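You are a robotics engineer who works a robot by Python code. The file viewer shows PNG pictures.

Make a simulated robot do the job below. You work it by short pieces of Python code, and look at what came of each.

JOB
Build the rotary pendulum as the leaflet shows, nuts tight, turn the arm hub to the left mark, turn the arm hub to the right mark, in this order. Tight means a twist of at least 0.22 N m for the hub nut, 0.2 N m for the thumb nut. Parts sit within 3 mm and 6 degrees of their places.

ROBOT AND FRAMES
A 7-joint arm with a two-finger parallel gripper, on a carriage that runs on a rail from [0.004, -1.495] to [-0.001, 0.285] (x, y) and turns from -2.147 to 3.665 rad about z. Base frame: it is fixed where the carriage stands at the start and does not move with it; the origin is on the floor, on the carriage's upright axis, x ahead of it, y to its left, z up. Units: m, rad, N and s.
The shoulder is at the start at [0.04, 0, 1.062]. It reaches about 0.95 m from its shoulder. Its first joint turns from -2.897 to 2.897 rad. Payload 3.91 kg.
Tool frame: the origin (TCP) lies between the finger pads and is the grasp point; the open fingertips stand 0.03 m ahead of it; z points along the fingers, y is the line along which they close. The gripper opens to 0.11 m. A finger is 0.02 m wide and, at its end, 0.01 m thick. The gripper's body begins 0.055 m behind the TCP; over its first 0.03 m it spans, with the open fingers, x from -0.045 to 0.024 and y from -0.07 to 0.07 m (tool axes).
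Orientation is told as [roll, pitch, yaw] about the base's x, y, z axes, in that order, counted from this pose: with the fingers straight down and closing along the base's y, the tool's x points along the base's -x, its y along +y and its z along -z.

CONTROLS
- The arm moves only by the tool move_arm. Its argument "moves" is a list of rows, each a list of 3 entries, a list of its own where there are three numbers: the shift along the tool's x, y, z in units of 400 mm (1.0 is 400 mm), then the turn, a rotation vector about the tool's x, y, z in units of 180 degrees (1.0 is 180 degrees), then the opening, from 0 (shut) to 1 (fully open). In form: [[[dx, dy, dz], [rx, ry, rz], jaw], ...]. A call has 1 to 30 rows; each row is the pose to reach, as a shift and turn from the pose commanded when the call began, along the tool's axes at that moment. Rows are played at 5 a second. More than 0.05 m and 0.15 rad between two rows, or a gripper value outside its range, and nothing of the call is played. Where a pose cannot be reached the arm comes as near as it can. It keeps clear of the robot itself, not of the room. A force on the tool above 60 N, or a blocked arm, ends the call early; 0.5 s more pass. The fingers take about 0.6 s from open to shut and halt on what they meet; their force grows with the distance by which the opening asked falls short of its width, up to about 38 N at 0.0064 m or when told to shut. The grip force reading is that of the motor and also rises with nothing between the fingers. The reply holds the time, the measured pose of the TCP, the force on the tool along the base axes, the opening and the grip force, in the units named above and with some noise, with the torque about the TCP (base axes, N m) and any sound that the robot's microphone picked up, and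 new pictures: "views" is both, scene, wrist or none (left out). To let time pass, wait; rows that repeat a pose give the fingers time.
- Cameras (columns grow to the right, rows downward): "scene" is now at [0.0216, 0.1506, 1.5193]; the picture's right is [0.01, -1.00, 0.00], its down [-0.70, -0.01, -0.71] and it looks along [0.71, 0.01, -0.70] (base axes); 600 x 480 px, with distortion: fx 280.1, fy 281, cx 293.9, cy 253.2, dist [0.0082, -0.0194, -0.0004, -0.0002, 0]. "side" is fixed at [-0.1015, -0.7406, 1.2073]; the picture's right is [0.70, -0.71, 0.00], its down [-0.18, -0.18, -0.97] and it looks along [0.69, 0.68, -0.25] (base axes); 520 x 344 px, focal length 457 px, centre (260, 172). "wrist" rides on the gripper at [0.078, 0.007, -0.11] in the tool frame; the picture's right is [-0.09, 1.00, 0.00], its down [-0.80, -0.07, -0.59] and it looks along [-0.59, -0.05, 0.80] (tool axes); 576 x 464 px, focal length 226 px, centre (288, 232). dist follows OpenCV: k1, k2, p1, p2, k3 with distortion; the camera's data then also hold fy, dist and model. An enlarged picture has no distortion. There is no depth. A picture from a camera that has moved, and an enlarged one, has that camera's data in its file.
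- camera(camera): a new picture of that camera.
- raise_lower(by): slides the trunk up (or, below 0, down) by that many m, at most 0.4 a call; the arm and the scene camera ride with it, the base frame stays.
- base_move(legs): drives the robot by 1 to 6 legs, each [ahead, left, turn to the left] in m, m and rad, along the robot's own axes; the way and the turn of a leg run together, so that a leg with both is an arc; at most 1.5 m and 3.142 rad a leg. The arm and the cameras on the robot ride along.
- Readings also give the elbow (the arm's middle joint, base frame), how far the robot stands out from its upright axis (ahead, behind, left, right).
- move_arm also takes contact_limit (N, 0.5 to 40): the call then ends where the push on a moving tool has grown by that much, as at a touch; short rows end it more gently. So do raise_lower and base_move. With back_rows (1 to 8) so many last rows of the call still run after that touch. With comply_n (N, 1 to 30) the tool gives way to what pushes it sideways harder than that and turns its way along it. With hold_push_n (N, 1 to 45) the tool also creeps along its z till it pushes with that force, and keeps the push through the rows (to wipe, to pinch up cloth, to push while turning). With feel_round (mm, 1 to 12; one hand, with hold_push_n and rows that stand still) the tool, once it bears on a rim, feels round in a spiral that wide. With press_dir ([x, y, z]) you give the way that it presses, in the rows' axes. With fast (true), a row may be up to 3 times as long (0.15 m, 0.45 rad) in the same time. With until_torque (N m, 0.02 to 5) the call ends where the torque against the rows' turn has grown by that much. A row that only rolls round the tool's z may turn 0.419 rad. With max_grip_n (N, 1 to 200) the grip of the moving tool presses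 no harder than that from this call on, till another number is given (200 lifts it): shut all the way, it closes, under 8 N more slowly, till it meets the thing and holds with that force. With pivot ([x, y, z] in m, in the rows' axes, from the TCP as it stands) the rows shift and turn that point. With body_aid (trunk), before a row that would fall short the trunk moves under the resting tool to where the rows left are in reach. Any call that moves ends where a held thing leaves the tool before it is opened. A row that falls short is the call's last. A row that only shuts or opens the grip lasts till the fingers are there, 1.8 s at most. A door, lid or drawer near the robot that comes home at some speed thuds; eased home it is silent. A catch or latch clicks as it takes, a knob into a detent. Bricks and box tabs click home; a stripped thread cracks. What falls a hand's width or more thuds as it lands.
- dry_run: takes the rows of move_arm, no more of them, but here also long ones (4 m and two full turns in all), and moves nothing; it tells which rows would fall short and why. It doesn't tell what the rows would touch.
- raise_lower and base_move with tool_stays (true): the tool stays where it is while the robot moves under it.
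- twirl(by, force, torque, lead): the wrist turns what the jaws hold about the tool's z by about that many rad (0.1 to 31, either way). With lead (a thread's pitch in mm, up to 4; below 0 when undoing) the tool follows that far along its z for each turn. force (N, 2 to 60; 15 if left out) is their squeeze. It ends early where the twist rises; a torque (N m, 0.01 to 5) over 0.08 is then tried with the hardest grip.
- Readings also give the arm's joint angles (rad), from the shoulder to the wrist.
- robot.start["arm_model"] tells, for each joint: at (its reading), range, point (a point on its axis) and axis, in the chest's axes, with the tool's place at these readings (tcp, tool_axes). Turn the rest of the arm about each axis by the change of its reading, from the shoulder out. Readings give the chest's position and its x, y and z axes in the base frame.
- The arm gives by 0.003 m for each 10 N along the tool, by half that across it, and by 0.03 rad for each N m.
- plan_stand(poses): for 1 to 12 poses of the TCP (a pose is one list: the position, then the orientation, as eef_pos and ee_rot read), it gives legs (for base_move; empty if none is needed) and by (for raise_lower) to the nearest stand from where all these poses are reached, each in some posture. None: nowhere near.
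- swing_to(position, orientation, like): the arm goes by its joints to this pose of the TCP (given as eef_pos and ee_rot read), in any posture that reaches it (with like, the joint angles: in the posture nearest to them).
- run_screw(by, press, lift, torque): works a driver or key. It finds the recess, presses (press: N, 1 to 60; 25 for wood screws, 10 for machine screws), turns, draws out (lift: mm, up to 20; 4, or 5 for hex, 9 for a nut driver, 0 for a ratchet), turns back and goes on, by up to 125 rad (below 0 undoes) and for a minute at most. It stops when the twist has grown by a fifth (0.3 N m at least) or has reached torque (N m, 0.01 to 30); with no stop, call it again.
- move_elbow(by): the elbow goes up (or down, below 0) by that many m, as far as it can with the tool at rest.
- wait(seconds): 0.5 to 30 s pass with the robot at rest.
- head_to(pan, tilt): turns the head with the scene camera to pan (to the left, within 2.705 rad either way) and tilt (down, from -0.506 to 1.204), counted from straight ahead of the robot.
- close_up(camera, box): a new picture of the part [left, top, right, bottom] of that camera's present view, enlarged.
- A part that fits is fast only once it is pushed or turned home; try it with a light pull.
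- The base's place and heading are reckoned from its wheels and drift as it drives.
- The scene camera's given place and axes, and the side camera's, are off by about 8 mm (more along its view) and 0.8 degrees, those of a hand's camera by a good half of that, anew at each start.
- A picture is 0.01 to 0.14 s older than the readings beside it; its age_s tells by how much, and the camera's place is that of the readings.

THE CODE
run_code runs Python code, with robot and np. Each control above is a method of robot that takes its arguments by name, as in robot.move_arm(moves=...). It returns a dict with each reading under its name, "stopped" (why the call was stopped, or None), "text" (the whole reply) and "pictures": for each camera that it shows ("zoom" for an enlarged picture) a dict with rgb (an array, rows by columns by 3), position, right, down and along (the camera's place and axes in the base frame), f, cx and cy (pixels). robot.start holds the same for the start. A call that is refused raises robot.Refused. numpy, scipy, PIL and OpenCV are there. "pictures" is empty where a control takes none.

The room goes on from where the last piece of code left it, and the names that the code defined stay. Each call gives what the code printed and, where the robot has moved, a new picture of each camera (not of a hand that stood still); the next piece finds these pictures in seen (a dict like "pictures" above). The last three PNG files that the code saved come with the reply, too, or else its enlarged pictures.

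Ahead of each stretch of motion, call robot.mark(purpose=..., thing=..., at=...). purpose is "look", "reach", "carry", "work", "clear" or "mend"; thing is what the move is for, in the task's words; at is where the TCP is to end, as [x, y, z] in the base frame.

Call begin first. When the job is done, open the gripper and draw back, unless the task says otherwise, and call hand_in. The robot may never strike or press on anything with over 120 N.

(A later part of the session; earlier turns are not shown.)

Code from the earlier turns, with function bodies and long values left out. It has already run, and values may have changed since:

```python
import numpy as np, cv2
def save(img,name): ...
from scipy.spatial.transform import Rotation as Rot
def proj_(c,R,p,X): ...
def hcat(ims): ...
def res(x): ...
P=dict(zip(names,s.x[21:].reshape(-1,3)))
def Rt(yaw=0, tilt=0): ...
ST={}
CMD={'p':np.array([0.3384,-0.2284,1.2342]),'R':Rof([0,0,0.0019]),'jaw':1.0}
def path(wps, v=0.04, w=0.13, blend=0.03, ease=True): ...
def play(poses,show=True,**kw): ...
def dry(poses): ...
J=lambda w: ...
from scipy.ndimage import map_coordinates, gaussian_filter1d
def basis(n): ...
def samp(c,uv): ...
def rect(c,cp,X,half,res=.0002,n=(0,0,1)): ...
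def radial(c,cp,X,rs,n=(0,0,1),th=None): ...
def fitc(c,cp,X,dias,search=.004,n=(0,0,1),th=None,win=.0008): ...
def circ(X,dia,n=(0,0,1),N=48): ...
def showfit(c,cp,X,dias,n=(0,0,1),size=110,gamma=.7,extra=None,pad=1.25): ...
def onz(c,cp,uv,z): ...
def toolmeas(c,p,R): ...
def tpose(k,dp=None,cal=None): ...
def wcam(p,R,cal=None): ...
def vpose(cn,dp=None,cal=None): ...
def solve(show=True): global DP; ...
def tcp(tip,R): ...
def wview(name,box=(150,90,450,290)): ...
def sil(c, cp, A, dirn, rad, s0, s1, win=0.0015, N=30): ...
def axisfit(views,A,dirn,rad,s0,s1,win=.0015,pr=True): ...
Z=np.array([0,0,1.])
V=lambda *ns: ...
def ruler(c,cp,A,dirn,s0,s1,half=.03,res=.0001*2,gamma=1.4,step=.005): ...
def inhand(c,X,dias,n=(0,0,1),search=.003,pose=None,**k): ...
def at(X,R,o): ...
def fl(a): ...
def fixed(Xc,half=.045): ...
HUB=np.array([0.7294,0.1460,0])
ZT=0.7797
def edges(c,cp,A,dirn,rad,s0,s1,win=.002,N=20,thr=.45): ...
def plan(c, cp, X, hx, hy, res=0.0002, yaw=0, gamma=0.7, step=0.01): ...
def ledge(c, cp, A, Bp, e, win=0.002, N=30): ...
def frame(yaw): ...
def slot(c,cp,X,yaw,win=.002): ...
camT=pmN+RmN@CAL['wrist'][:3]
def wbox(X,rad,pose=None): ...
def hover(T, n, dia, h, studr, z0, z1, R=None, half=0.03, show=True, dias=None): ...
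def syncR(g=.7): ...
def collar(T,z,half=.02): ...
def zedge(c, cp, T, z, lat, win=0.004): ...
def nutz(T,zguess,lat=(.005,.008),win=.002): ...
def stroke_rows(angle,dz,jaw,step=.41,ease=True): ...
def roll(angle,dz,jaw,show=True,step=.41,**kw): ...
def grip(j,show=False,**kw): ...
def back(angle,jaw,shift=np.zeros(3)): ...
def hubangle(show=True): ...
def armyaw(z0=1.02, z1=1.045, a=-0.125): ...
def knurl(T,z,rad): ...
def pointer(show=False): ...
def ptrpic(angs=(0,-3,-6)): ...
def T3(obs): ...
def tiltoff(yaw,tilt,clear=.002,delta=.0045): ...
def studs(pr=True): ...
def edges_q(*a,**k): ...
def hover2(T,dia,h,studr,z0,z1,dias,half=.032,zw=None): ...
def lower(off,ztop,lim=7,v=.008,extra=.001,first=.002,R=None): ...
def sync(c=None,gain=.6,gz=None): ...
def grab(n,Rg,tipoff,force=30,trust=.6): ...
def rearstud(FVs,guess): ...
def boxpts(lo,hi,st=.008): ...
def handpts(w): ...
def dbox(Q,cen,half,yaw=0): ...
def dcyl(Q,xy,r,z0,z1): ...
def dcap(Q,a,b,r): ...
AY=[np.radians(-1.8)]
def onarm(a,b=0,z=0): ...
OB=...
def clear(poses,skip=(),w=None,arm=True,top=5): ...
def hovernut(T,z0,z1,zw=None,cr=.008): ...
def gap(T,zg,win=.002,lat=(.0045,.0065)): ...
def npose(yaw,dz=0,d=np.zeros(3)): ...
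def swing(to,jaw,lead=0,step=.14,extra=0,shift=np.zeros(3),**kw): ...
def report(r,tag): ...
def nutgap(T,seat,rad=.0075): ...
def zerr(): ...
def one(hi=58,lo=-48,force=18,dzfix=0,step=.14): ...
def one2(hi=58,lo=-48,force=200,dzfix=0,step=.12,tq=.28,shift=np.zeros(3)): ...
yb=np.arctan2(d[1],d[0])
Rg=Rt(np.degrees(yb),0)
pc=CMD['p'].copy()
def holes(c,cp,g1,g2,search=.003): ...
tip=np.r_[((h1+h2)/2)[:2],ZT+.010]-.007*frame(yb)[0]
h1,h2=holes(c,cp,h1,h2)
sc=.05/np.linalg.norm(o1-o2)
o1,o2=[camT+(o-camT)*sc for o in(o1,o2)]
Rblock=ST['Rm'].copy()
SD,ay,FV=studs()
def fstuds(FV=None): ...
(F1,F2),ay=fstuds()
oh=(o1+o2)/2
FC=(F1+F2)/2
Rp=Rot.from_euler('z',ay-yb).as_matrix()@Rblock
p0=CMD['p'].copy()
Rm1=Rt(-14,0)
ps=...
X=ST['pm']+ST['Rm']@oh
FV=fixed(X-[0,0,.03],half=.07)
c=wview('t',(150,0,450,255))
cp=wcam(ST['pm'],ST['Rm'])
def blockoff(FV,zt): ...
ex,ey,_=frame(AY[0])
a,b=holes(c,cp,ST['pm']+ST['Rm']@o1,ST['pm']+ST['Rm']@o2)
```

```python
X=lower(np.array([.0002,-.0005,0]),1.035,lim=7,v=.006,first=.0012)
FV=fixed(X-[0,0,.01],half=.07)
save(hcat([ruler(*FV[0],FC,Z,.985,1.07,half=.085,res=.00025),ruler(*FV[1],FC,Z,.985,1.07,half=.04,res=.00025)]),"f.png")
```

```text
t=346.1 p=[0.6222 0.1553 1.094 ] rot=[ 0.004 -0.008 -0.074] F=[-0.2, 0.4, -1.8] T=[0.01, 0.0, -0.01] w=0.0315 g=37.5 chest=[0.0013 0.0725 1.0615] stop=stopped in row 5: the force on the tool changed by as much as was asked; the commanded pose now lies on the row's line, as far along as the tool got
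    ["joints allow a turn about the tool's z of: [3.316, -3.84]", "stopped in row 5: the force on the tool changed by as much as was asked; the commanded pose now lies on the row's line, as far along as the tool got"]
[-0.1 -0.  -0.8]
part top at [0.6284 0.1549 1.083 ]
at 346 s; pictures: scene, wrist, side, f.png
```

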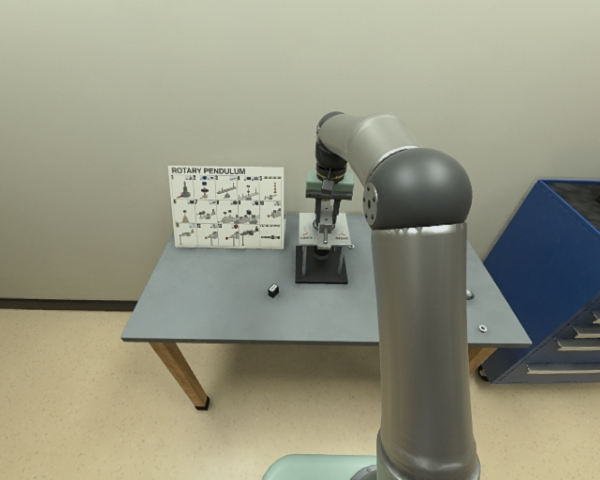

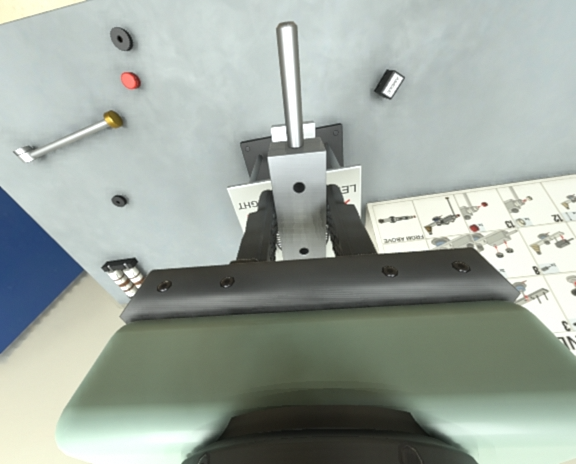

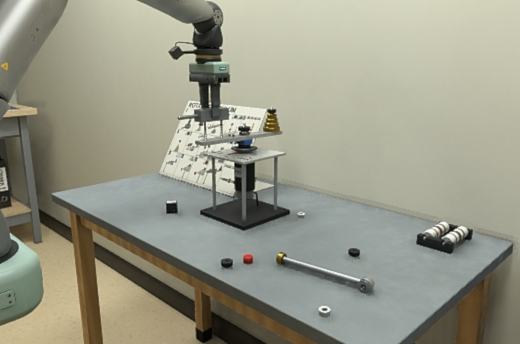

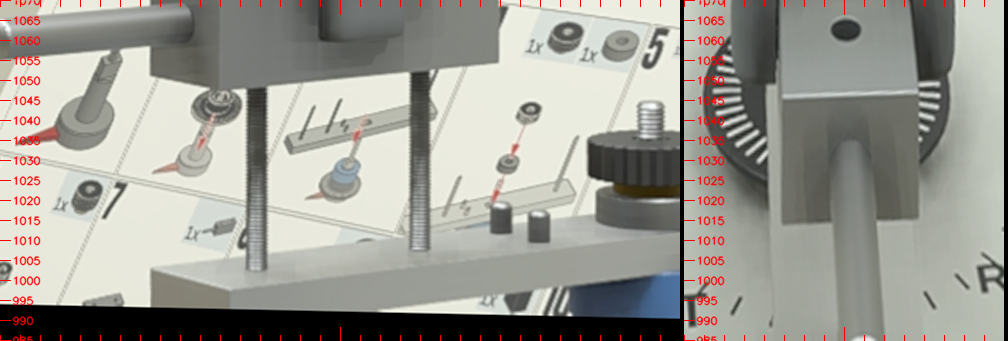

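```python
F1,F2=onarm(-.125),onarm(-.075); FC=(F1+F2)/2+[.0002,0,0]
FV=fixed(X-[0,0,.03],half=.07); off=blockoff(FV,1.083); print(armyaw(a=-.125,z0=1.01,z1=1.04))
save(np.zeros((8,8,3),np.uint8),"f.png")
```

```text
scene: hole right by -0.83 [6.9] 0.96 [  -1.8    1.1 1083. ]
scene: hole right by -0.81 [6.8] 0.98 [  -1.6    1.  1083. ]
side: corner right by -1.09
side: corner right by -1.89
studs side [-0.1315 -0.2435]
offset [-0.9117  0.9377] yaw err deg -0.014748211839927774
-4.099999999999888
at 346 s; pictures: f.png
```

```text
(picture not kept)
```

```python
robot.mark(purpose="mend",thing="bearing block",at=fl(CMD['p']-off+[0,0,-.048]))
p0=CMD['p'].copy(); R_=CMD['R']
r=play([(p0-off*t,R_,0) for t in(.5,1,1,1)],hold_push_n=2); print(sync(gain=1))
X=ST['pm']+ST['Rm']@oh; FV=fixed(X-[0,0,.03],half=.07); off=blockoff(FV,X[2])
save(hcat([ruler(*FV[0],FC,Z,1.0,1.095,half=.085,res=.00025)]),"f.png")
```

```text
t=347.3 p=[0.6215 0.1542 1.0905] rot=[ 0.004 -0.008 -0.074] F=[-0.5, -0.4, -1.6] T=[-0.02, 0.01, 0.02] w=0.0315 g=37.6 chest=[0.0013 0.0725 1.0616] stop=None
    ['mean force: [-0.1, 0.16, -2.56]', "joints allow a turn about the tool's z of: [3.316, -3.665]"]
    meas-cmd mm [-1.6 -0.2 -3. ] mrad [ 0.5 -2.2  0.2] q [-0.168  0.55  -0.051  1.316  0.028  1.267  0.192]
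[-0.4 -0.8 -3. ]
scene: hole right by -0.23 [6.9] 0.98 [   0.6    0.2 1079.9]
scene: hole right by -0.19 [6.8] 0.98 [   1.     0.1 1079.9]
side: corner right by -0.42
side: corner right by -1.17
studs side [-0.021  -0.2073]
offset [-0.6388  0.29  ] yaw err deg -0.04387973208759491
at 347 s; pictures: scene, wrist, side, f.png
```

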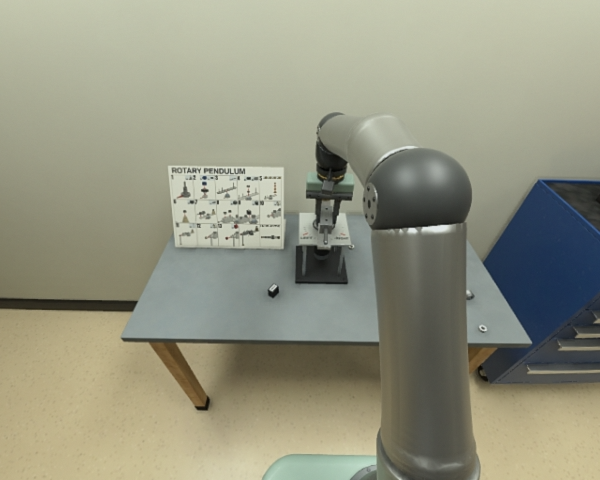

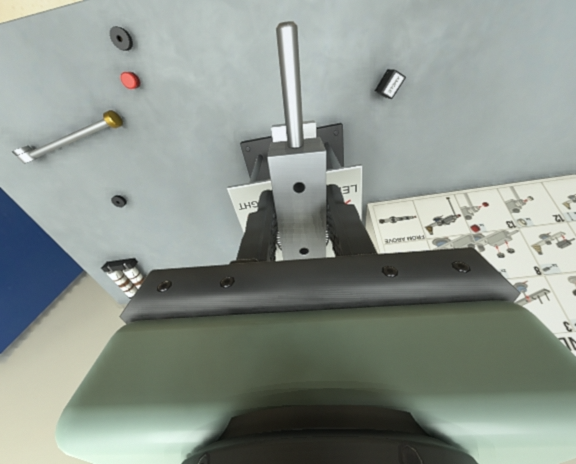

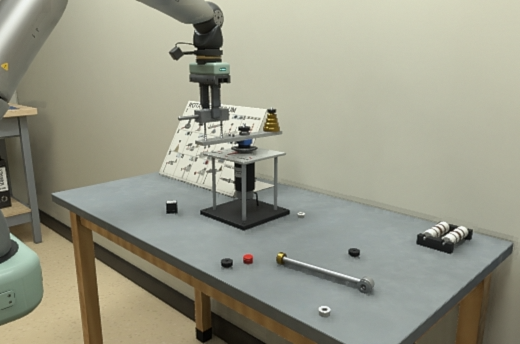

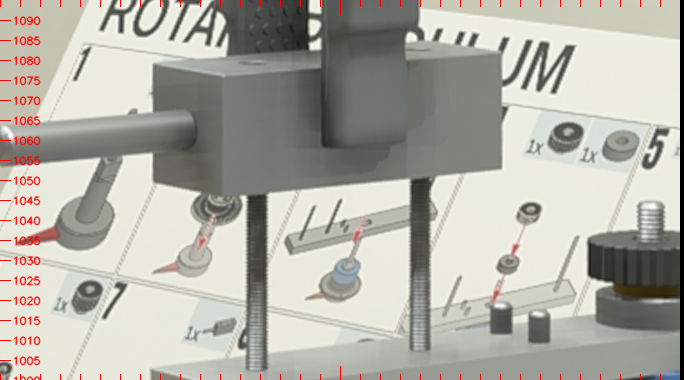

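```python
robot.mark(purpose="carry",thing="bearing block",at=fl(CMD['p']+[0,0,-.045]))
X=lower(np.array([-.0005,.0002,0]),1.035,lim=8,v=.006,first=.002,extra=.0015)
FV=fixed(X-[0,0,.01],half=.07)
save(hcat([ruler(*FV[0],FC,Z,.995,1.07,half=.085,res=.00025),ruler(*FV[1],FC,Z,.995,1.07,half=.04,res=.00025)]),"f.png")
```

```text
t=350.1 p=[0.6243 0.1533 1.0444] rot=[ 0.004 -0.007 -0.074] F=[-0.5, -0.8, -1.2] T=[0.0, 0.03, 0.02] w=0.0315 g=37.9 chest=[0.0012 0.0725 1.0616] stop=None
    ["joints allow a turn about the tool's z of: [3.316, -3.84]"]
    meas-cmd mm [ 1.2 -0.1  0.4] mrad [ 0.6 -1.2  0.2] q [-0.164  0.585 -0.047  1.388  0.03   1.162  0.188]
[ 0.7 -0.3  1. ]
part top at [0.6298 0.1528 1.0341]
at 350 s; pictures: scene, wrist, side, f.png
```

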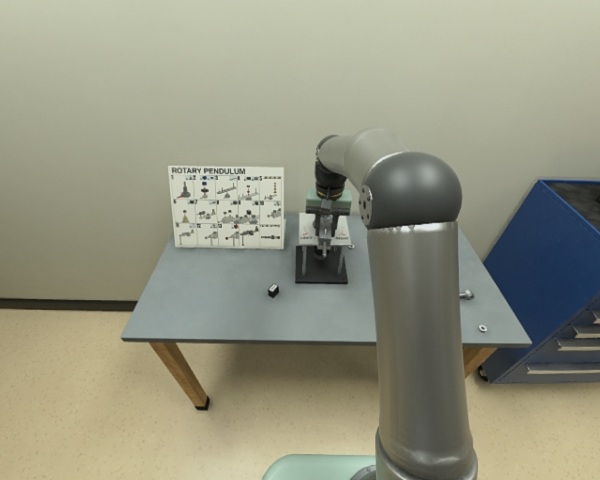

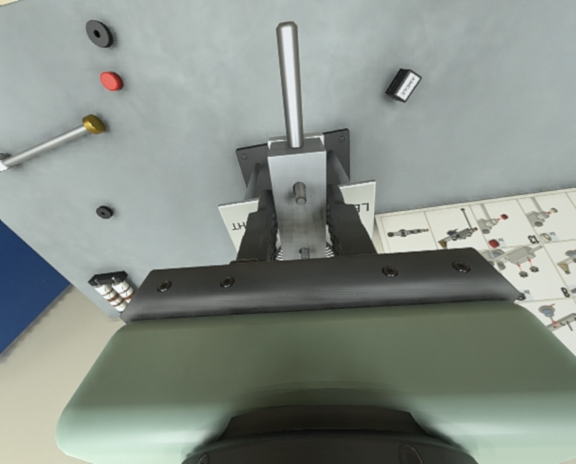

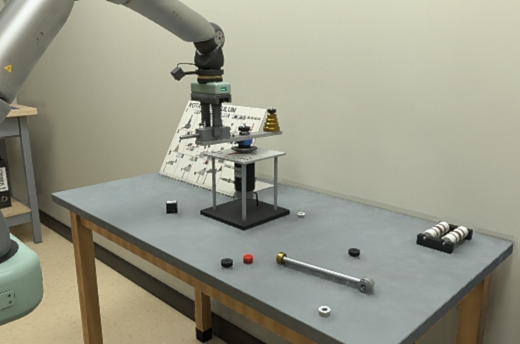

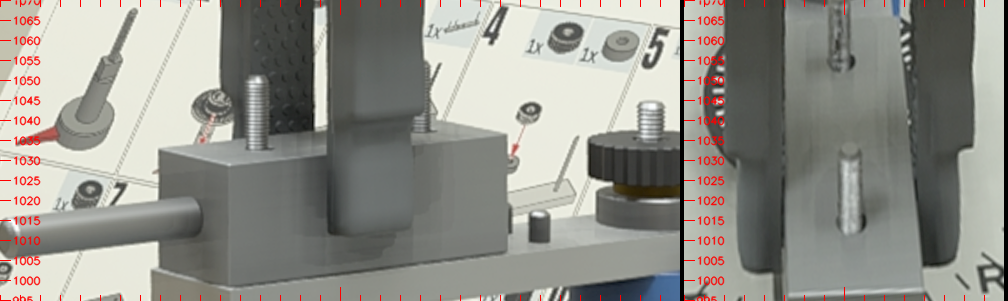

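```python
OB['blockON']=lambda Q:np.minimum(dbox(Q,onarm(-.1025,0,1.02),np.array([.0425,.016,.015]),AY[0]),dcap(Q,onarm(-.145,0,1.02),onarm(-.195,0,1.02),.0045))
robot.mark(purpose="clear",thing="bearing block",at=fl(CMD['p']+[0,0,.055]))
grip(J(.048))
Rg=Rt(-12,0); tip=np.r_[P['nutC'][:2],ZT+.0035]
p0=CMD['p'].copy()
ps=path([(p0+[0,0,.06],CMD['R'],None),(p0+[.012,-.09,.06],Rt(-6,0),None),(tcp([.685,-.15,.97],Rg),Rg,J(.044)),(tcp(tip+[-.004,.002,.09],Rg),Rg,None),(tcp(tip+[0,0,.028],Rg),Rg,None)],blend=.016)
clear(ps); dry(ps+[(tcp(tip,Rg),Rg,J(.044))])
robot.mark(purpose="reach",thing="thumb nut",at=fl(tcp(tip,Rg)))
play(ps)
oh,im=grab('nutC',Rg,[0,0,.0035],force=30); save(im,"f.png")
```

```text
clear: [('fing-blockON', 8, 0), ('fing-nutC', 20, 15), ('fing-fstuds', 22, 0), ('fing-bar', 30, 0), ('fing-table', 31, 15)] of 16 q [ 0.39  1.32 -0.1   0.56  0.1   1.27 -0.24]
every row is in reach
t=354.4 p=[ 0.7087 -0.2249  0.8444] rot=[ 0.003 -0.001 -0.205] F=[-0.3, -0.3, 0.7] T=[-0.02, 0.01, 0.0] w=0.0438 g=0.1 chest=[0.001  0.0725 1.0616] stop=None
    ["joints allow a turn about the tool's z of: [3.316, -2.967]"]
    meas-cmd mm [-0.8  1.   2.9] mrad [ 2.7 -1.6  4.4] q [ 0.398  1.333 -0.096  0.529  0.098  1.283 -0.241]
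[0.  1.3 1.6]
seen off [0.2 0.4 0. ] [ 8.06 24.67] 0.62
[1.  0.1 0.1]
t=356.5 p=[ 0.7101 -0.2252  0.8137] rot=[ 0.003  0.001 -0.212] F=[-0.2, -0.1, -0.5] T=[-0.01, 0.02, 0.02] w=0.0244 g=29.7 chest=[0.0012 0.0725 1.0616] stop=None
    ['mean force: [-0.2, -0.08, -0.37]', "joints allow a turn about the tool's z of: [3.316, -2.793]"]
    meas-cmd mm [-0.2  0.2  0.1] mrad [ 3.1  0.4 -2.6] q [ 0.4    1.388 -0.094  0.497  0.099  1.26  -0.232]
[ 0.3 -0.2 -0.5]
in hand [ 0.38  0.02 19.89] dia [ 7.74 24.7 ] q 0.48 at [ 0.7101 -0.2253  0.7935]
at 357 s; pictures: scene, wrist, side, f.png
```

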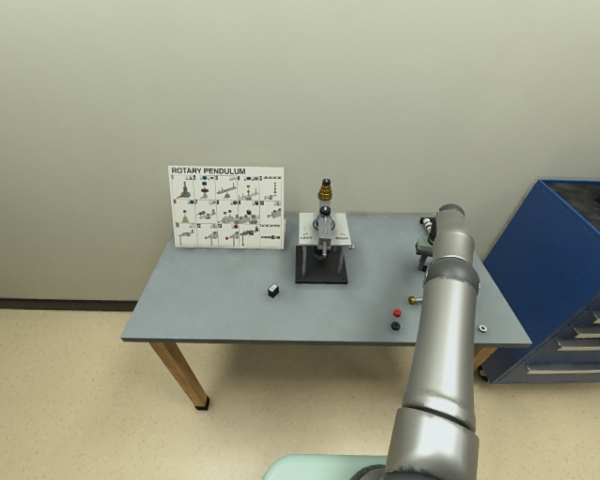

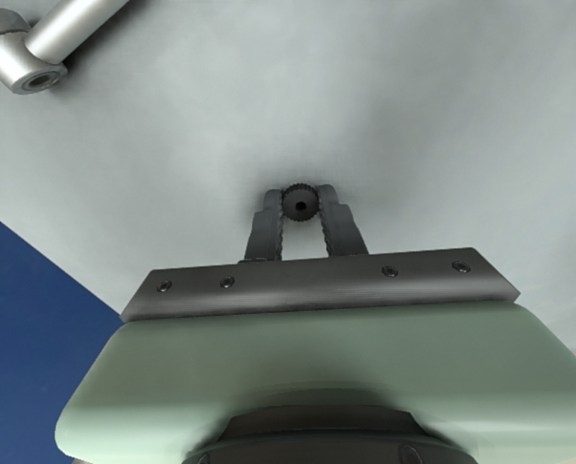

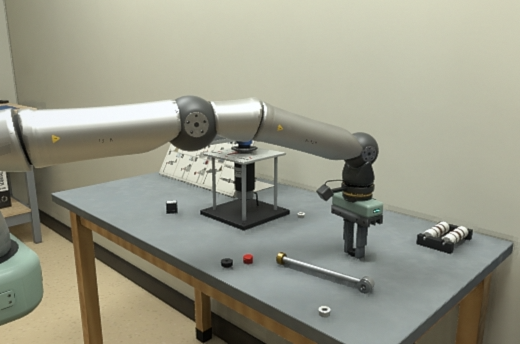

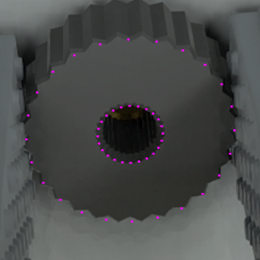

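```python
OB.pop('nutC')
def hovern(T,ztop=1.052,zs=(1.040,1.049)):
    X=ST['pm']+ST['Rm']@oh; print('by readings',((X-T)*1e3).round(2))
    FV=fixed(X-[0,0,.012],half=.03)
    # the collar's lower edge gives the height
    v=T-FV[0][1][1]; v[2]=0; v/=np.linalg.norm(v); e=np.cross(v,Z); A=np.r_[X[:2],X[2]-.014]-v*.0065
    dz=ledge(*FV[0],A-e*.004,A+e*.004,Z,.0022); zt=X[2]+dz; print('   top by the side camera',round(zt,4))
    e0,l,r_=edges(*FV[0],np.r_[X[:2],0],Z,.0076,zt-.0135,zt-.012,win=.0025)
    _,sl,sr=edges(*FV[0],T,Z,.0027,*zs,win=.0013)
    Xs,d,q=fitc(*FV[1],np.r_[X[:2],zt],(6.6,25),search=.0025)
    Xt,d2,q2=fitc(*FV[1],T+[0,0,ztop-.0005],(5.2,),search=.0015,win=.0006)
    v=T-FV[1][1][1]; v[2]=0; e1=np.cross(v,Z); e1/=np.linalg.norm(e1)
    print('   scene nut',((Xs-T)*1e3).round(2),d.round(1),round(q,2),'stud top',((Xt-T)*1e3).round(2),d2.round(1),round(q2,2))
    a=(l+r_)/2+e0@(X-T)-(sl+sr)/2; b=e1@(Xs-T)
    off=np.linalg.solve(np.array([e0[:2],e1[:2]]),[a,b]); print('   offset mm',(off*1e3).round(2))
    save(hcat([ruler(*v,T,Z,X[2]-.042,X[2]+.012,half=.022,res=.000125) for v in FV]),"f.png")
    return np.r_[off,0],zt
Rv=Rt(0,0)
robot.mark(purpose="carry",thing="thumb nut",at=fl(at(F2+[0,0,1.053],Rv,oh)))
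p0=CMD['p'].copy()
ps=path([(p0+[-.004,.002,.06],Rg,None),(at([.67,-.05,1.04],Rv,oh),Rt(-6,0),None),(at(F2+[0,-.06,1.098],Rv,oh),Rv,None),(at(F2+[0,0,1.098],Rv,oh),Rv,None),(at(F2+[0,0,1.074],Rv,oh),Rv,None)],blend=.014,v=.038)
clear(ps,w=.026); play(ps); print(sync())
off,zt=hovern(F2)
```

```text
clear: [('fing-fstuds', 15, 15), ('fing-table', 22, 0), ('fing-blockON', 29, 15), ('fing-bar', 59, 15), ('fing-hub', 60, 15)] of 16 q [-0.14  0.65 -0.03  1.15  0.02  1.35  0.12]
t=360.2 p=[0.6532 0.1531 1.095 ] rot=[ 0.006 -0.005 -0.004] F=[-0.4, -0.3, -1.1] T=[0.04, 0.0, 0.03] w=0.0245 g=29.2 chest=[0.001  0.0725 1.0616] stop=None
    ["joints allow a turn about the tool's z of: [3.142, -3.491]"]
    meas-cmd mm [-1.8  1.8  1.1] mrad [ 6. -5. -4.] q [-0.136  0.642 -0.023  1.155  0.017  1.34   0.12 ]
[-1.5  1.6  0.1]
by readings [  -1.23    1.46 1074.11]
   top by the side camera 1.0742
   right= [ 0.76 -0.64  0.  ] left edge -0.27 (0.051) right edge -0.32 (0.006)
   right= [ 0.76 -0.65  0.  ] left edge 0.18 (0.023) right edge -0.18 (0.021)
   scene nut [  -3.39    0.88 1074.22] [ 6.1 25.2] 0.7 stud top [  -0.53   -0.15 1051.5 ] [5.5] 0.62
   offset mm [-2.23  0.74]
at 360 s; pictures: scene, wrist, side, f.png
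```

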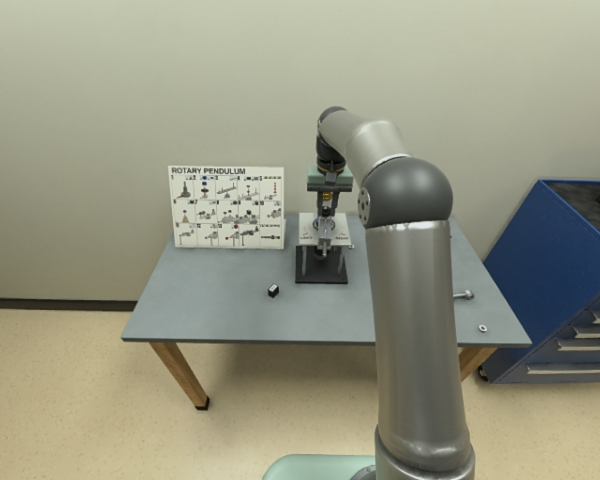

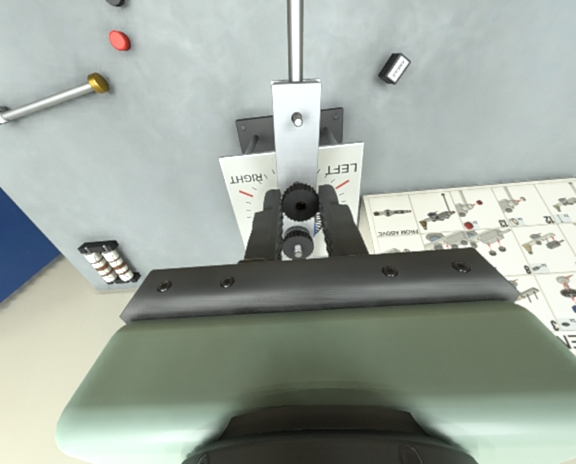

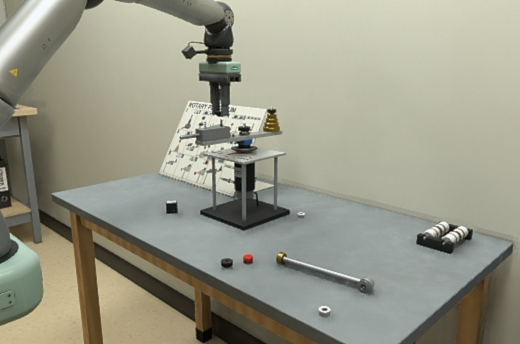

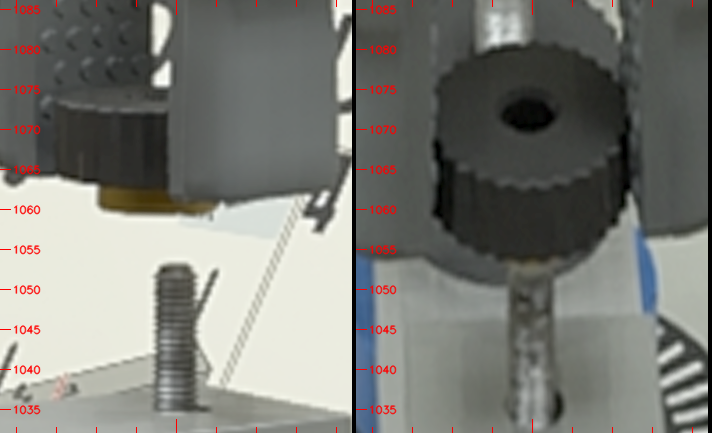

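```python
syncR(.4); p0=CMD['p'].copy()
play([(p0-off*.7+[0,0,-.002],Rv,0),(p0-off*.9+[0,0,-.0045],Rv,0)],show=False); print(sync())
off,zt=hovern(F2,ztop=1.053)
if np.linalg.norm(off)<.0009:
    X=lower(off*.7,1.0505,lim=6,v=.004,extra=0,first=.0015)
    c,cp=gap(F2,1.045); save(ruler(c,cp,F2,Z,1.025,1.065,half=.022,res=.000125),"g.png")
```

```text
[-0.1 -1.5 -0.5]
by readings [   0.69   -0.33 1069.34]
   top by the side camera 1.0703
   right= [ 0.76 -0.65  0.  ] left edge -0.06 (0.056) right edge -0.08 (0.008)
   right= [ 0.76 -0.65  0.  ] left edge 0.05 (0.025) right edge -0.34 (0.018)
   scene nut [  -0.72   -1.27 1070.27] [ 6.3 25.3] 0.73 stud top [  -2.02    0.2  1052.5 ] [5.4] 0.52
   offset mm [-0.07 -1.35]
at 361 s; pictures: scene, wrist, side, f.png
```

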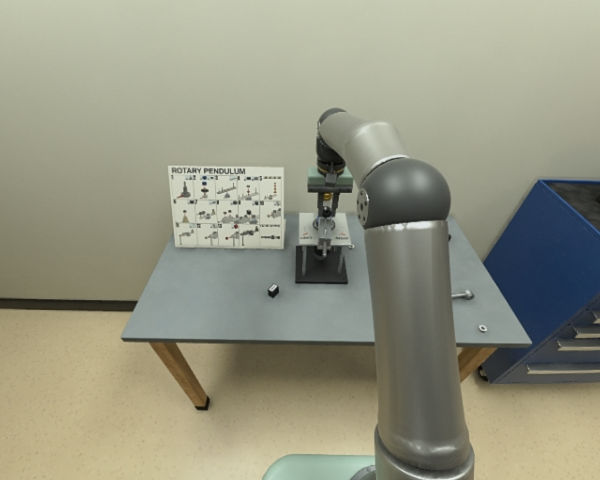

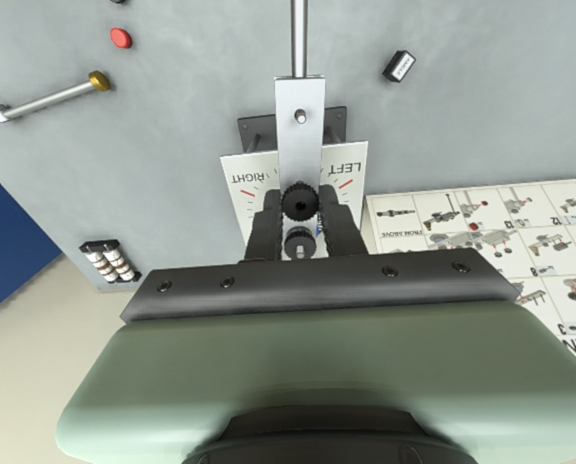

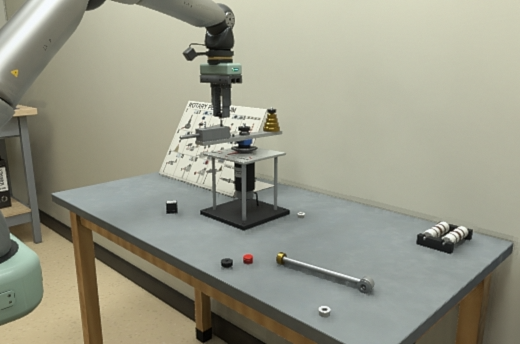

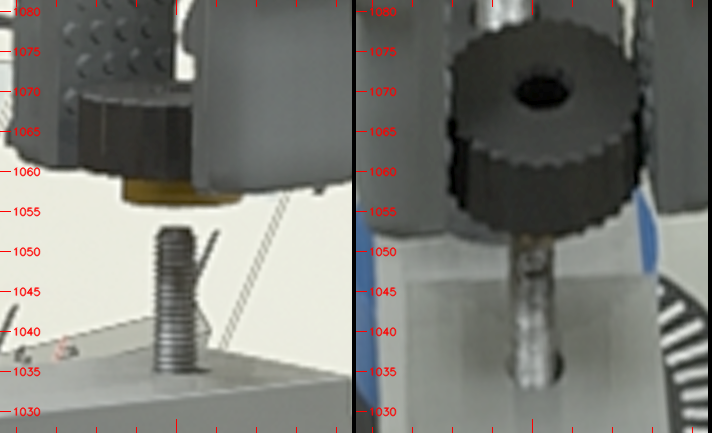

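```python
X=lower(np.array([0,-.0007,0]),1.0505,lim=10,v=.004,extra=0,first=.0015)
FV=fixed(X-[0,0,.01],half=.03); save(hcat([ruler(*v,F2,Z,1.025,1.075,half=.022,res=.000125) for v in FV]),"f.png")
```

```text
t=362.6 p=[0.6556 0.1514 1.0725] rot=[-0.002 -0.005 -0.003] F=[1.1, 0.2, 4.8] T=[0.04, 0.04, 0.04] w=0.0245 g=30.1 chest=[-0.0005  0.074   1.0605] stop=None
    ["joints allow a turn about the tool's z of: [3.316, -3.491]"]
    meas-cmd mm [ 0.  -0.4  2.1] mrad [-2. -5. -3.] q [-0.14   0.66  -0.024  1.185  0.012  1.293  0.12 ]
[-0.4 -0.8  1.8]
part top at [0.655  0.1511 1.0521]
at 363 s; pictures: scene, wrist, side, f.png
```

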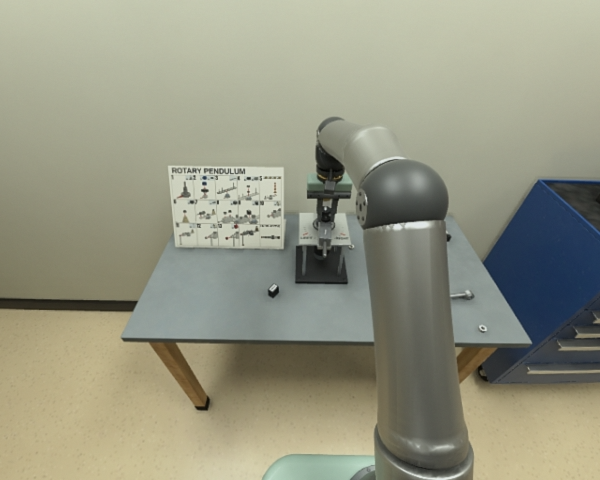

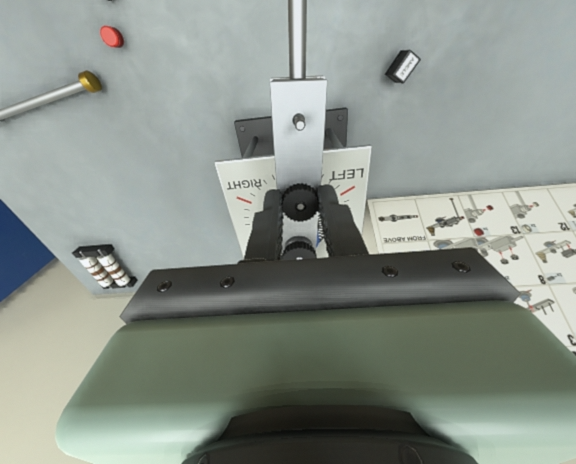

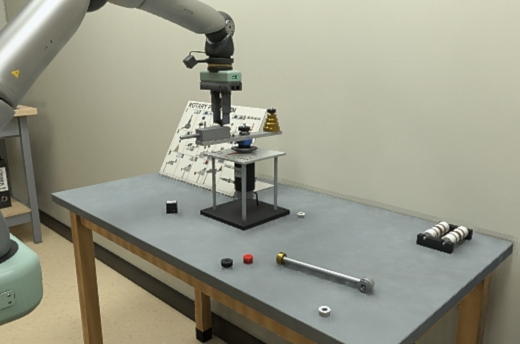

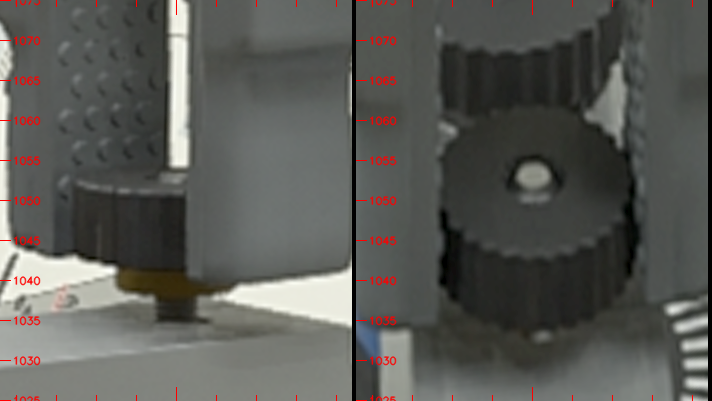

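```python
def rundown(first=2.6,full=5.0,nfull=4):
    home=ST['pm'].copy(); tot=0
    r,a=roll(first,0,0,until_torque=.15); tot+=a
    for i in range(nfull):
        if r['stopped']: break
        grip(J(.037)); e=ST['p']-(home+[0,0,.0004-.001*tot/6.283])
        back(full,J(.037),-np.clip(e*[.4,.4,.7],-.0012,.0012))
        r=grip(0,max_grip_n=20)
        r,a=roll(full,.001*full/6.283,0,until_torque=.15); tot+=a
    print('total',tot); return tot,home
robot.mark(purpose="work",thing="thumb nut",at=fl(CMD['p']+[0,0,-.004]))
tot,home=rundown()
c,cp=gap(F2,1.045); save(ruler(c,cp,F2,Z,1.025,1.065,half=.022,res=.000125),"f.png")
```

```text
t=364.6 turned 2.60 p=[0.6541 0.1513 1.0721] rot=[0.0, 0.0, -2.604] F=[-2.0, -0.7, 4.4] T=[-0.01, 0.2, 0.02] w=0.0245 q7=2.513 stop=None
t=372.8 turned 5.00 p=[0.656  0.1526 1.0681] rot=[-0.002, 0.001, -2.599] F=[0.6, 2.3, -0.1] T=[0.11, 0.03, 0.02] w=0.0249 q7=2.515 stop=None
t=380.7 turned 5.00 p=[0.6553 0.1524 1.0699] rot=[0.002, 0.001, -2.601] F=[-0.3, 0.5, -0.4] T=[0.04, -0.02, -0.02] w=0.025 q7=2.519 stop=None
t=388.5 turned 5.00 p=[0.6558 0.1511 1.0697] rot=[0.002, 0.002, -2.599] F=[-0.1, -0.4, -0.4] T=[0.02, -0.02, 0.06] w=0.0248 q7=2.517 stop=None
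t=396.4 turned 5.00 p=[0.6552 0.1519 1.0686] rot=[0.001, -0.004, -2.601] F=[1.2, 0.0, -0.3] T=[0.13, 0.04, -0.03] w=0.0251 q7=2.52 stop=None
total 22.6
at 396 s; pictures: scene, wrist, side, f.png
```

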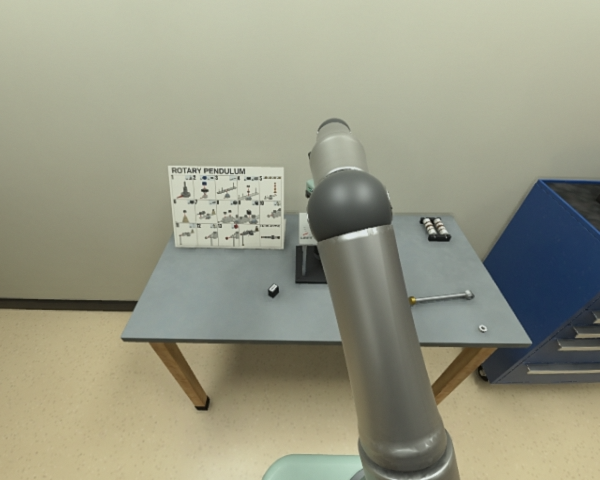

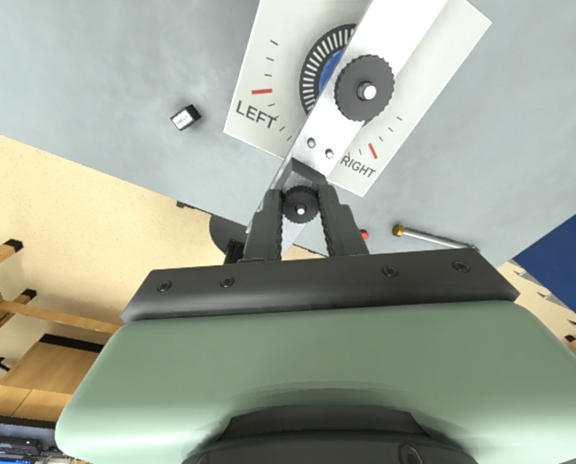

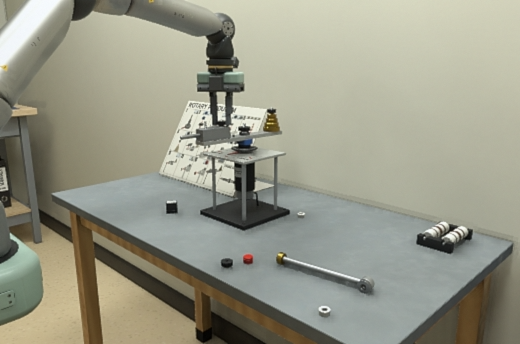

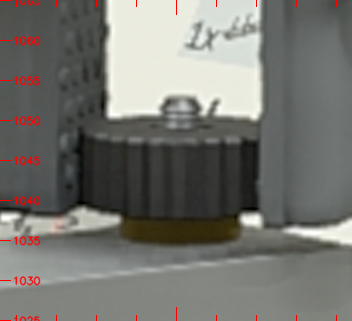

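```python
def tighten():
    grip(J(.037)); back(5.0,J(.037)); r=grip(0,max_grip_n=200); print('gripped',r['wrist_force'],r['wrist_torque'])
    r,a=roll(4.8,.0002,0,step=.2,until_torque=.27)
    if r['stopped']:
        CMD['p']=ST['p'].copy(); CMD['R']=Rt(np.degrees(ST['r']['ee_rot'][2]),0)
        r,a=roll(min(.35,5.2-a),0,0,step=.1)
    return r
r=tighten(); print(r['text'].split('\n')[-2:])
c,cp=gap(F2,1.045); save(hcat([ruler(c,cp,F2,Z,1.025,1.065,half=.022,res=.000125),ptrpic()]),"f.png")
```

```text
gripped [-1.3, -0.3, -0.1] [-0.08, 0.03, 0.03]
t=406.9 turned 3.63 p=[0.6546 0.153  1.0676] rot=[-0.002, 0.002, -1.232] F=[-0.1, 0.2, 0.6] T=[0.05, 0.02, -0.18] w=0.0241 q7=1.267 stop=stopped in row 20: the torque grew by the amount asked; the commanded pose is now the measured one
t=408.2 turned 0.35 p=[0.6545 0.1547 1.0676] rot=[-0.005, 0.003, -1.564] F=[3.2, 0.2, -0.2] T=[0.0, 0.08, 0.29] w=0.0241 q7=1.569 stop=None
['chest axes: [[1.0, 0.0019, -0.0003], [-0.0019, 1.0, -0.0001], [0.0003, 0.0001, 1.0]]', 'head pan, tilt: [0.007, 0.78]']
at 408 s; pictures: scene, wrist, side, f.png
```

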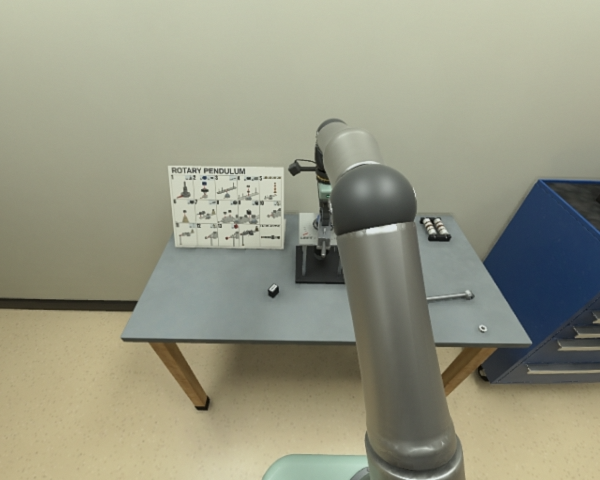

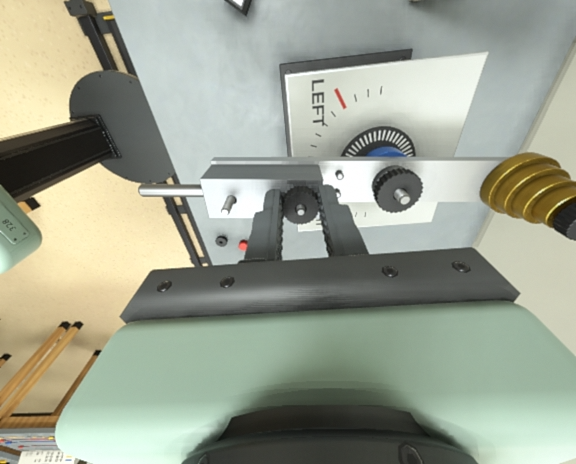

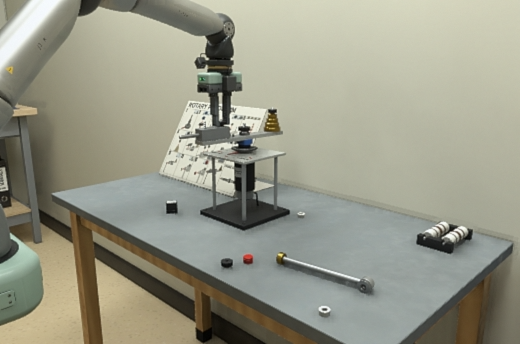

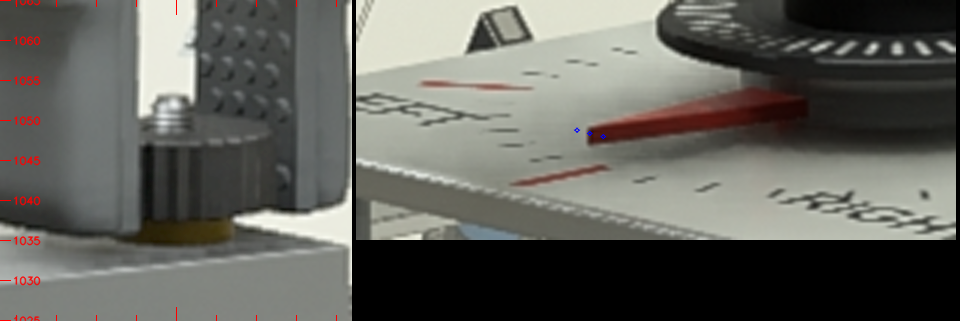

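```python
OB['nutF2']=lambda Q:dcyl(Q,onarm(-.075),.013,1.03,1.049)
robot.mark(purpose="clear",thing="thumb nut",at=fl(CMD['p']+[0,0,.035]))
grip(J(.04)); sync()
Rg=Rt(0,0); tip=np.r_[P['nutA'][:2],ZT+.0035]
p0=CMD['p'].copy()
ps=path([(p0+[0,0,.036],Rt(-88,0),None),(p0+[-.05,-.08,.036],Rt(-62,0),None),(tcp([.51,-.03,.97],Rg),Rt(-25,0),J(.044)),(tcp(tip+[0,0,.09],Rg),Rg,None),(tcp(tip+[0,0,.028],Rg),Rg,None)],blend=.014)
clear(ps)
robot.mark(purpose="reach",thing="thumb nut",at=fl(tcp(tip,Rg)))
play(ps)
oh,im=grab('nutA',Rg,[0,0,.0035],force=30)
AY[0]=np.radians(armyaw(a=-.125,z0=1.039,z1=1.05)); print(np.degrees(AY[0])); F1=onarm(-.125)
FV=fixed(F1+[0,0,1.04],half=.03)
save(hcat([im]+[ruler(*v,F1,Z,1.025,1.06,half=.022,res=.000125) for v in FV]),"f.png")
```

```text
clear: [('fing-nutF2', 11, 0), ('fing-fstuds', 17, 0), ('fing-nutA', 20, 15), ('fing-blockON', 22, 0), ('fing-cap', 29, 15)] of 16 q [ 0.27  0.63 -0.04  2.02  0.05  0.5  -0.36]
t=412.5 p=[ 0.4786 -0.0661  0.8435] rot=[0.004 0.002 0.007] F=[0.5, 0.3, 0.1] T=[-0.01, 0.02, 0.03] w=0.0443 g=0.1 chest=[0.0005 0.0744 1.0594] stop=None
    ["joints allow a turn about the tool's z of: [4.189, -3.665]"]
    meas-cmd mm [ 1.7 -0.3  2. ] mrad [4. 2. 7.] q [ 0.278  0.63  -0.045  2.009  0.061  0.506 -0.372]
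[ 1.4 -1.4  1.6]
seen off [-0.2  0.6  0. ] [ 7.63 24.56] 0.48
[-0.1  0.2  0.4]
t=414.6 p=[ 0.4767 -0.065   0.8146] rot=[0.004 0.002 0.007] F=[0.1, 0.0, 0.4] T=[-0.04, 0.01, -0.04] w=0.0246 g=28.4 chest=[0.0006 0.0744 1.0594] stop=None
    ['mean force: [0.09, 0.15, 0.12]', "joints allow a turn about the tool's z of: [4.189, -3.665]"]
    meas-cmd mm [-0.   0.1  0.8] mrad [4. 2. 7.] q [ 0.278  0.695 -0.038  2.011  0.065  0.442 -0.372]
[0.1 0.1 0.3]
in hand [-0.17 -0.   20.36] dia [ 7.68 24.65] q 0.51 at [ 0.4769 -0.065   0.7935]
8.35000000000029
at 415 s; pictures: scene, wrist, side, f.png
```

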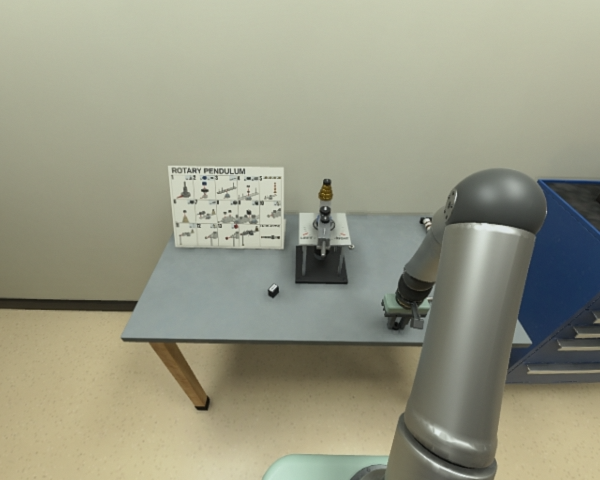

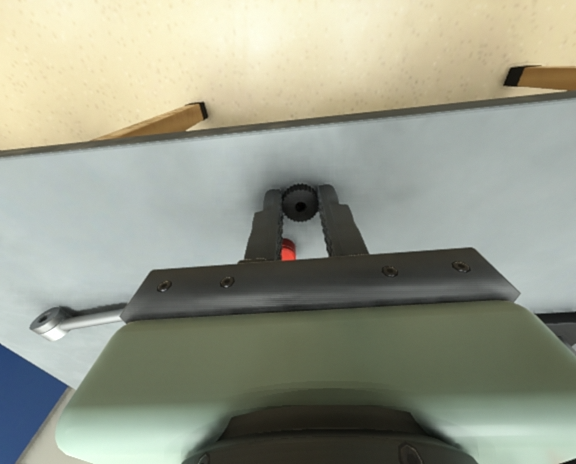

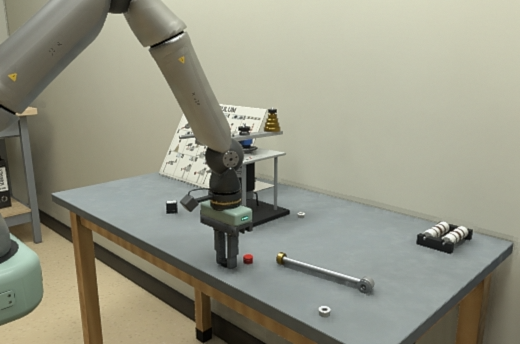

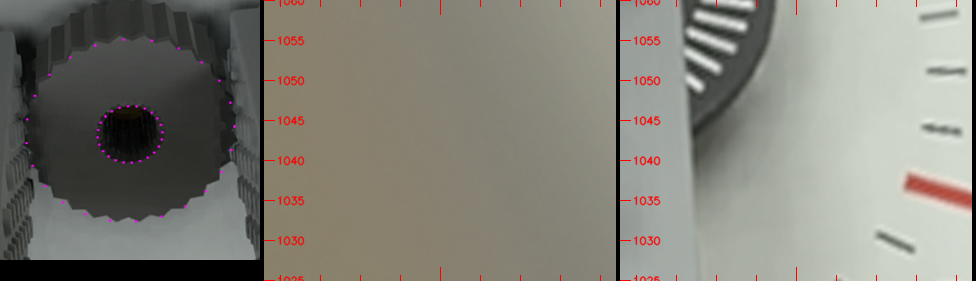

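```python
def yawscene(rng=(-12,12),a=(-.143,-.10),hw=.0158,z=1.035,FVs=None):
    c,cp=FVs or fixed(HUB+[-.12,0,1.03],half=.06)[1]
    ts=np.radians(np.arange(rng[0],rng[1],.04)); aa=np.linspace(*a,40)
    ex=np.stack([np.cos(ts),np.sin(ts),0*ts],1); ey=np.stack([-np.sin(ts),np.cos(ts),0*ts],1)
    def G(o):
        Q=HUB+[0,0,z]+aa[None,:,None]*ex[:,None,:]+o*ey[:,None,:]; return samp(c,proj_(c,*cp,Q.reshape(-1,3)).reshape(len(ts),40,2))
    g=lambda o: np.median(np.linalg.norm(G(o+.0003)-G(o-.0003),axis=2),1)
    sc=np.sqrt(g(hw)*g(-hw)); return float(np.degrees(ts[gaussian_filter1d(sc,2).argmax()]))
y=yawscene(); print(y); AY[0]=np.radians(y); F1=onarm(-.125)
FV=fixed(F1+[0,0,1.04],half=.03); im=ruler(*FV[1],F1,Z,1.01,1.06,half=.025,res=.000125)
Xt,d2,q2=fitc(*FV[1],F1+[0,0,1.0525],(5.2,),search=.002,win=.0006); print((Xt-F1)*1e3,d2,q2)
save(im,"g.png")
if abs(y+4.5)<2:
    OB.pop('nutA')
    robot.mark(purpose="carry",thing="thumb nut",at=fl(at(F1+[0,0,1.053],Rv,oh)))
    p0=CMD['p'].copy(); syncR(.4)
    ps=path([(p0+[0,0,.06],Rg,None),(at([.55,.04,1.04],Rv,oh),Rv,None),(at(F1+[-.02,-.04,1.098],Rv,oh),Rv,None),(at(F1+[0,0,1.098],Rv,oh),Rv,None),(at(F1+[0,0,1.073],Rv,oh),Rv,None)],blend=.014,v=.038)
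    clear(ps,w=.026); play(ps); print(sync())
    off,zt=hovern(F1,ztop=1.053)
```

```text
-4.840000000000153
[   0.2212    0.4719 1052.5   ] [5.4034] 0.7032967032967034
clear: [('fing-fstuds', 14, 13), ('fing-table', 22, 0), ('fing-cap', 24, 0), ('fing-blockON', 28, 13), ('fing-nutF2', 31, 13)] of 14 q [-0.14  0.5   0.01  1.38 -0.01  1.26  0.15]
t=417.9 p=[0.6055 0.1565 1.0905] rot=[0.004 0.    0.007] F=[0.3, 0.2, 0.2] T=[-0.04, -0.03, -0.02] w=0.0246 g=28.0 chest=[0.0006 0.0744 1.0594] stop=None
    ["joints allow a turn about the tool's z of: [3.491, -3.84]"]
    meas-cmd mm [ 0.8 -0.  -2.9] mrad [4. 0. 7.] q [-0.134  0.51   0.012  1.384 -0.003  1.248  0.141]
[ 1.  -0.1 -3. ]
by readings [   0.84   -0.01 1070.43]
   top by the side camera 1.0706
   right= [ 0.79 -0.62  0.  ] left edge -0.00 (0.055) right edge -0.09 (0.023)
   right= [ 0.79 -0.62  0.  ] left edge 0.19 (0.025) right edge -0.21 (0.028)
   scene nut [  -0.33    0.03 1070.63] [ 6.1 25.1] 0.7 stud top [  -1.66    1.39 1052.5 ] [5.] 0.48
   offset mm [ 0.72 -0.1 ]
at 418 s; pictures: scene, wrist, side, g.png, f.png
```

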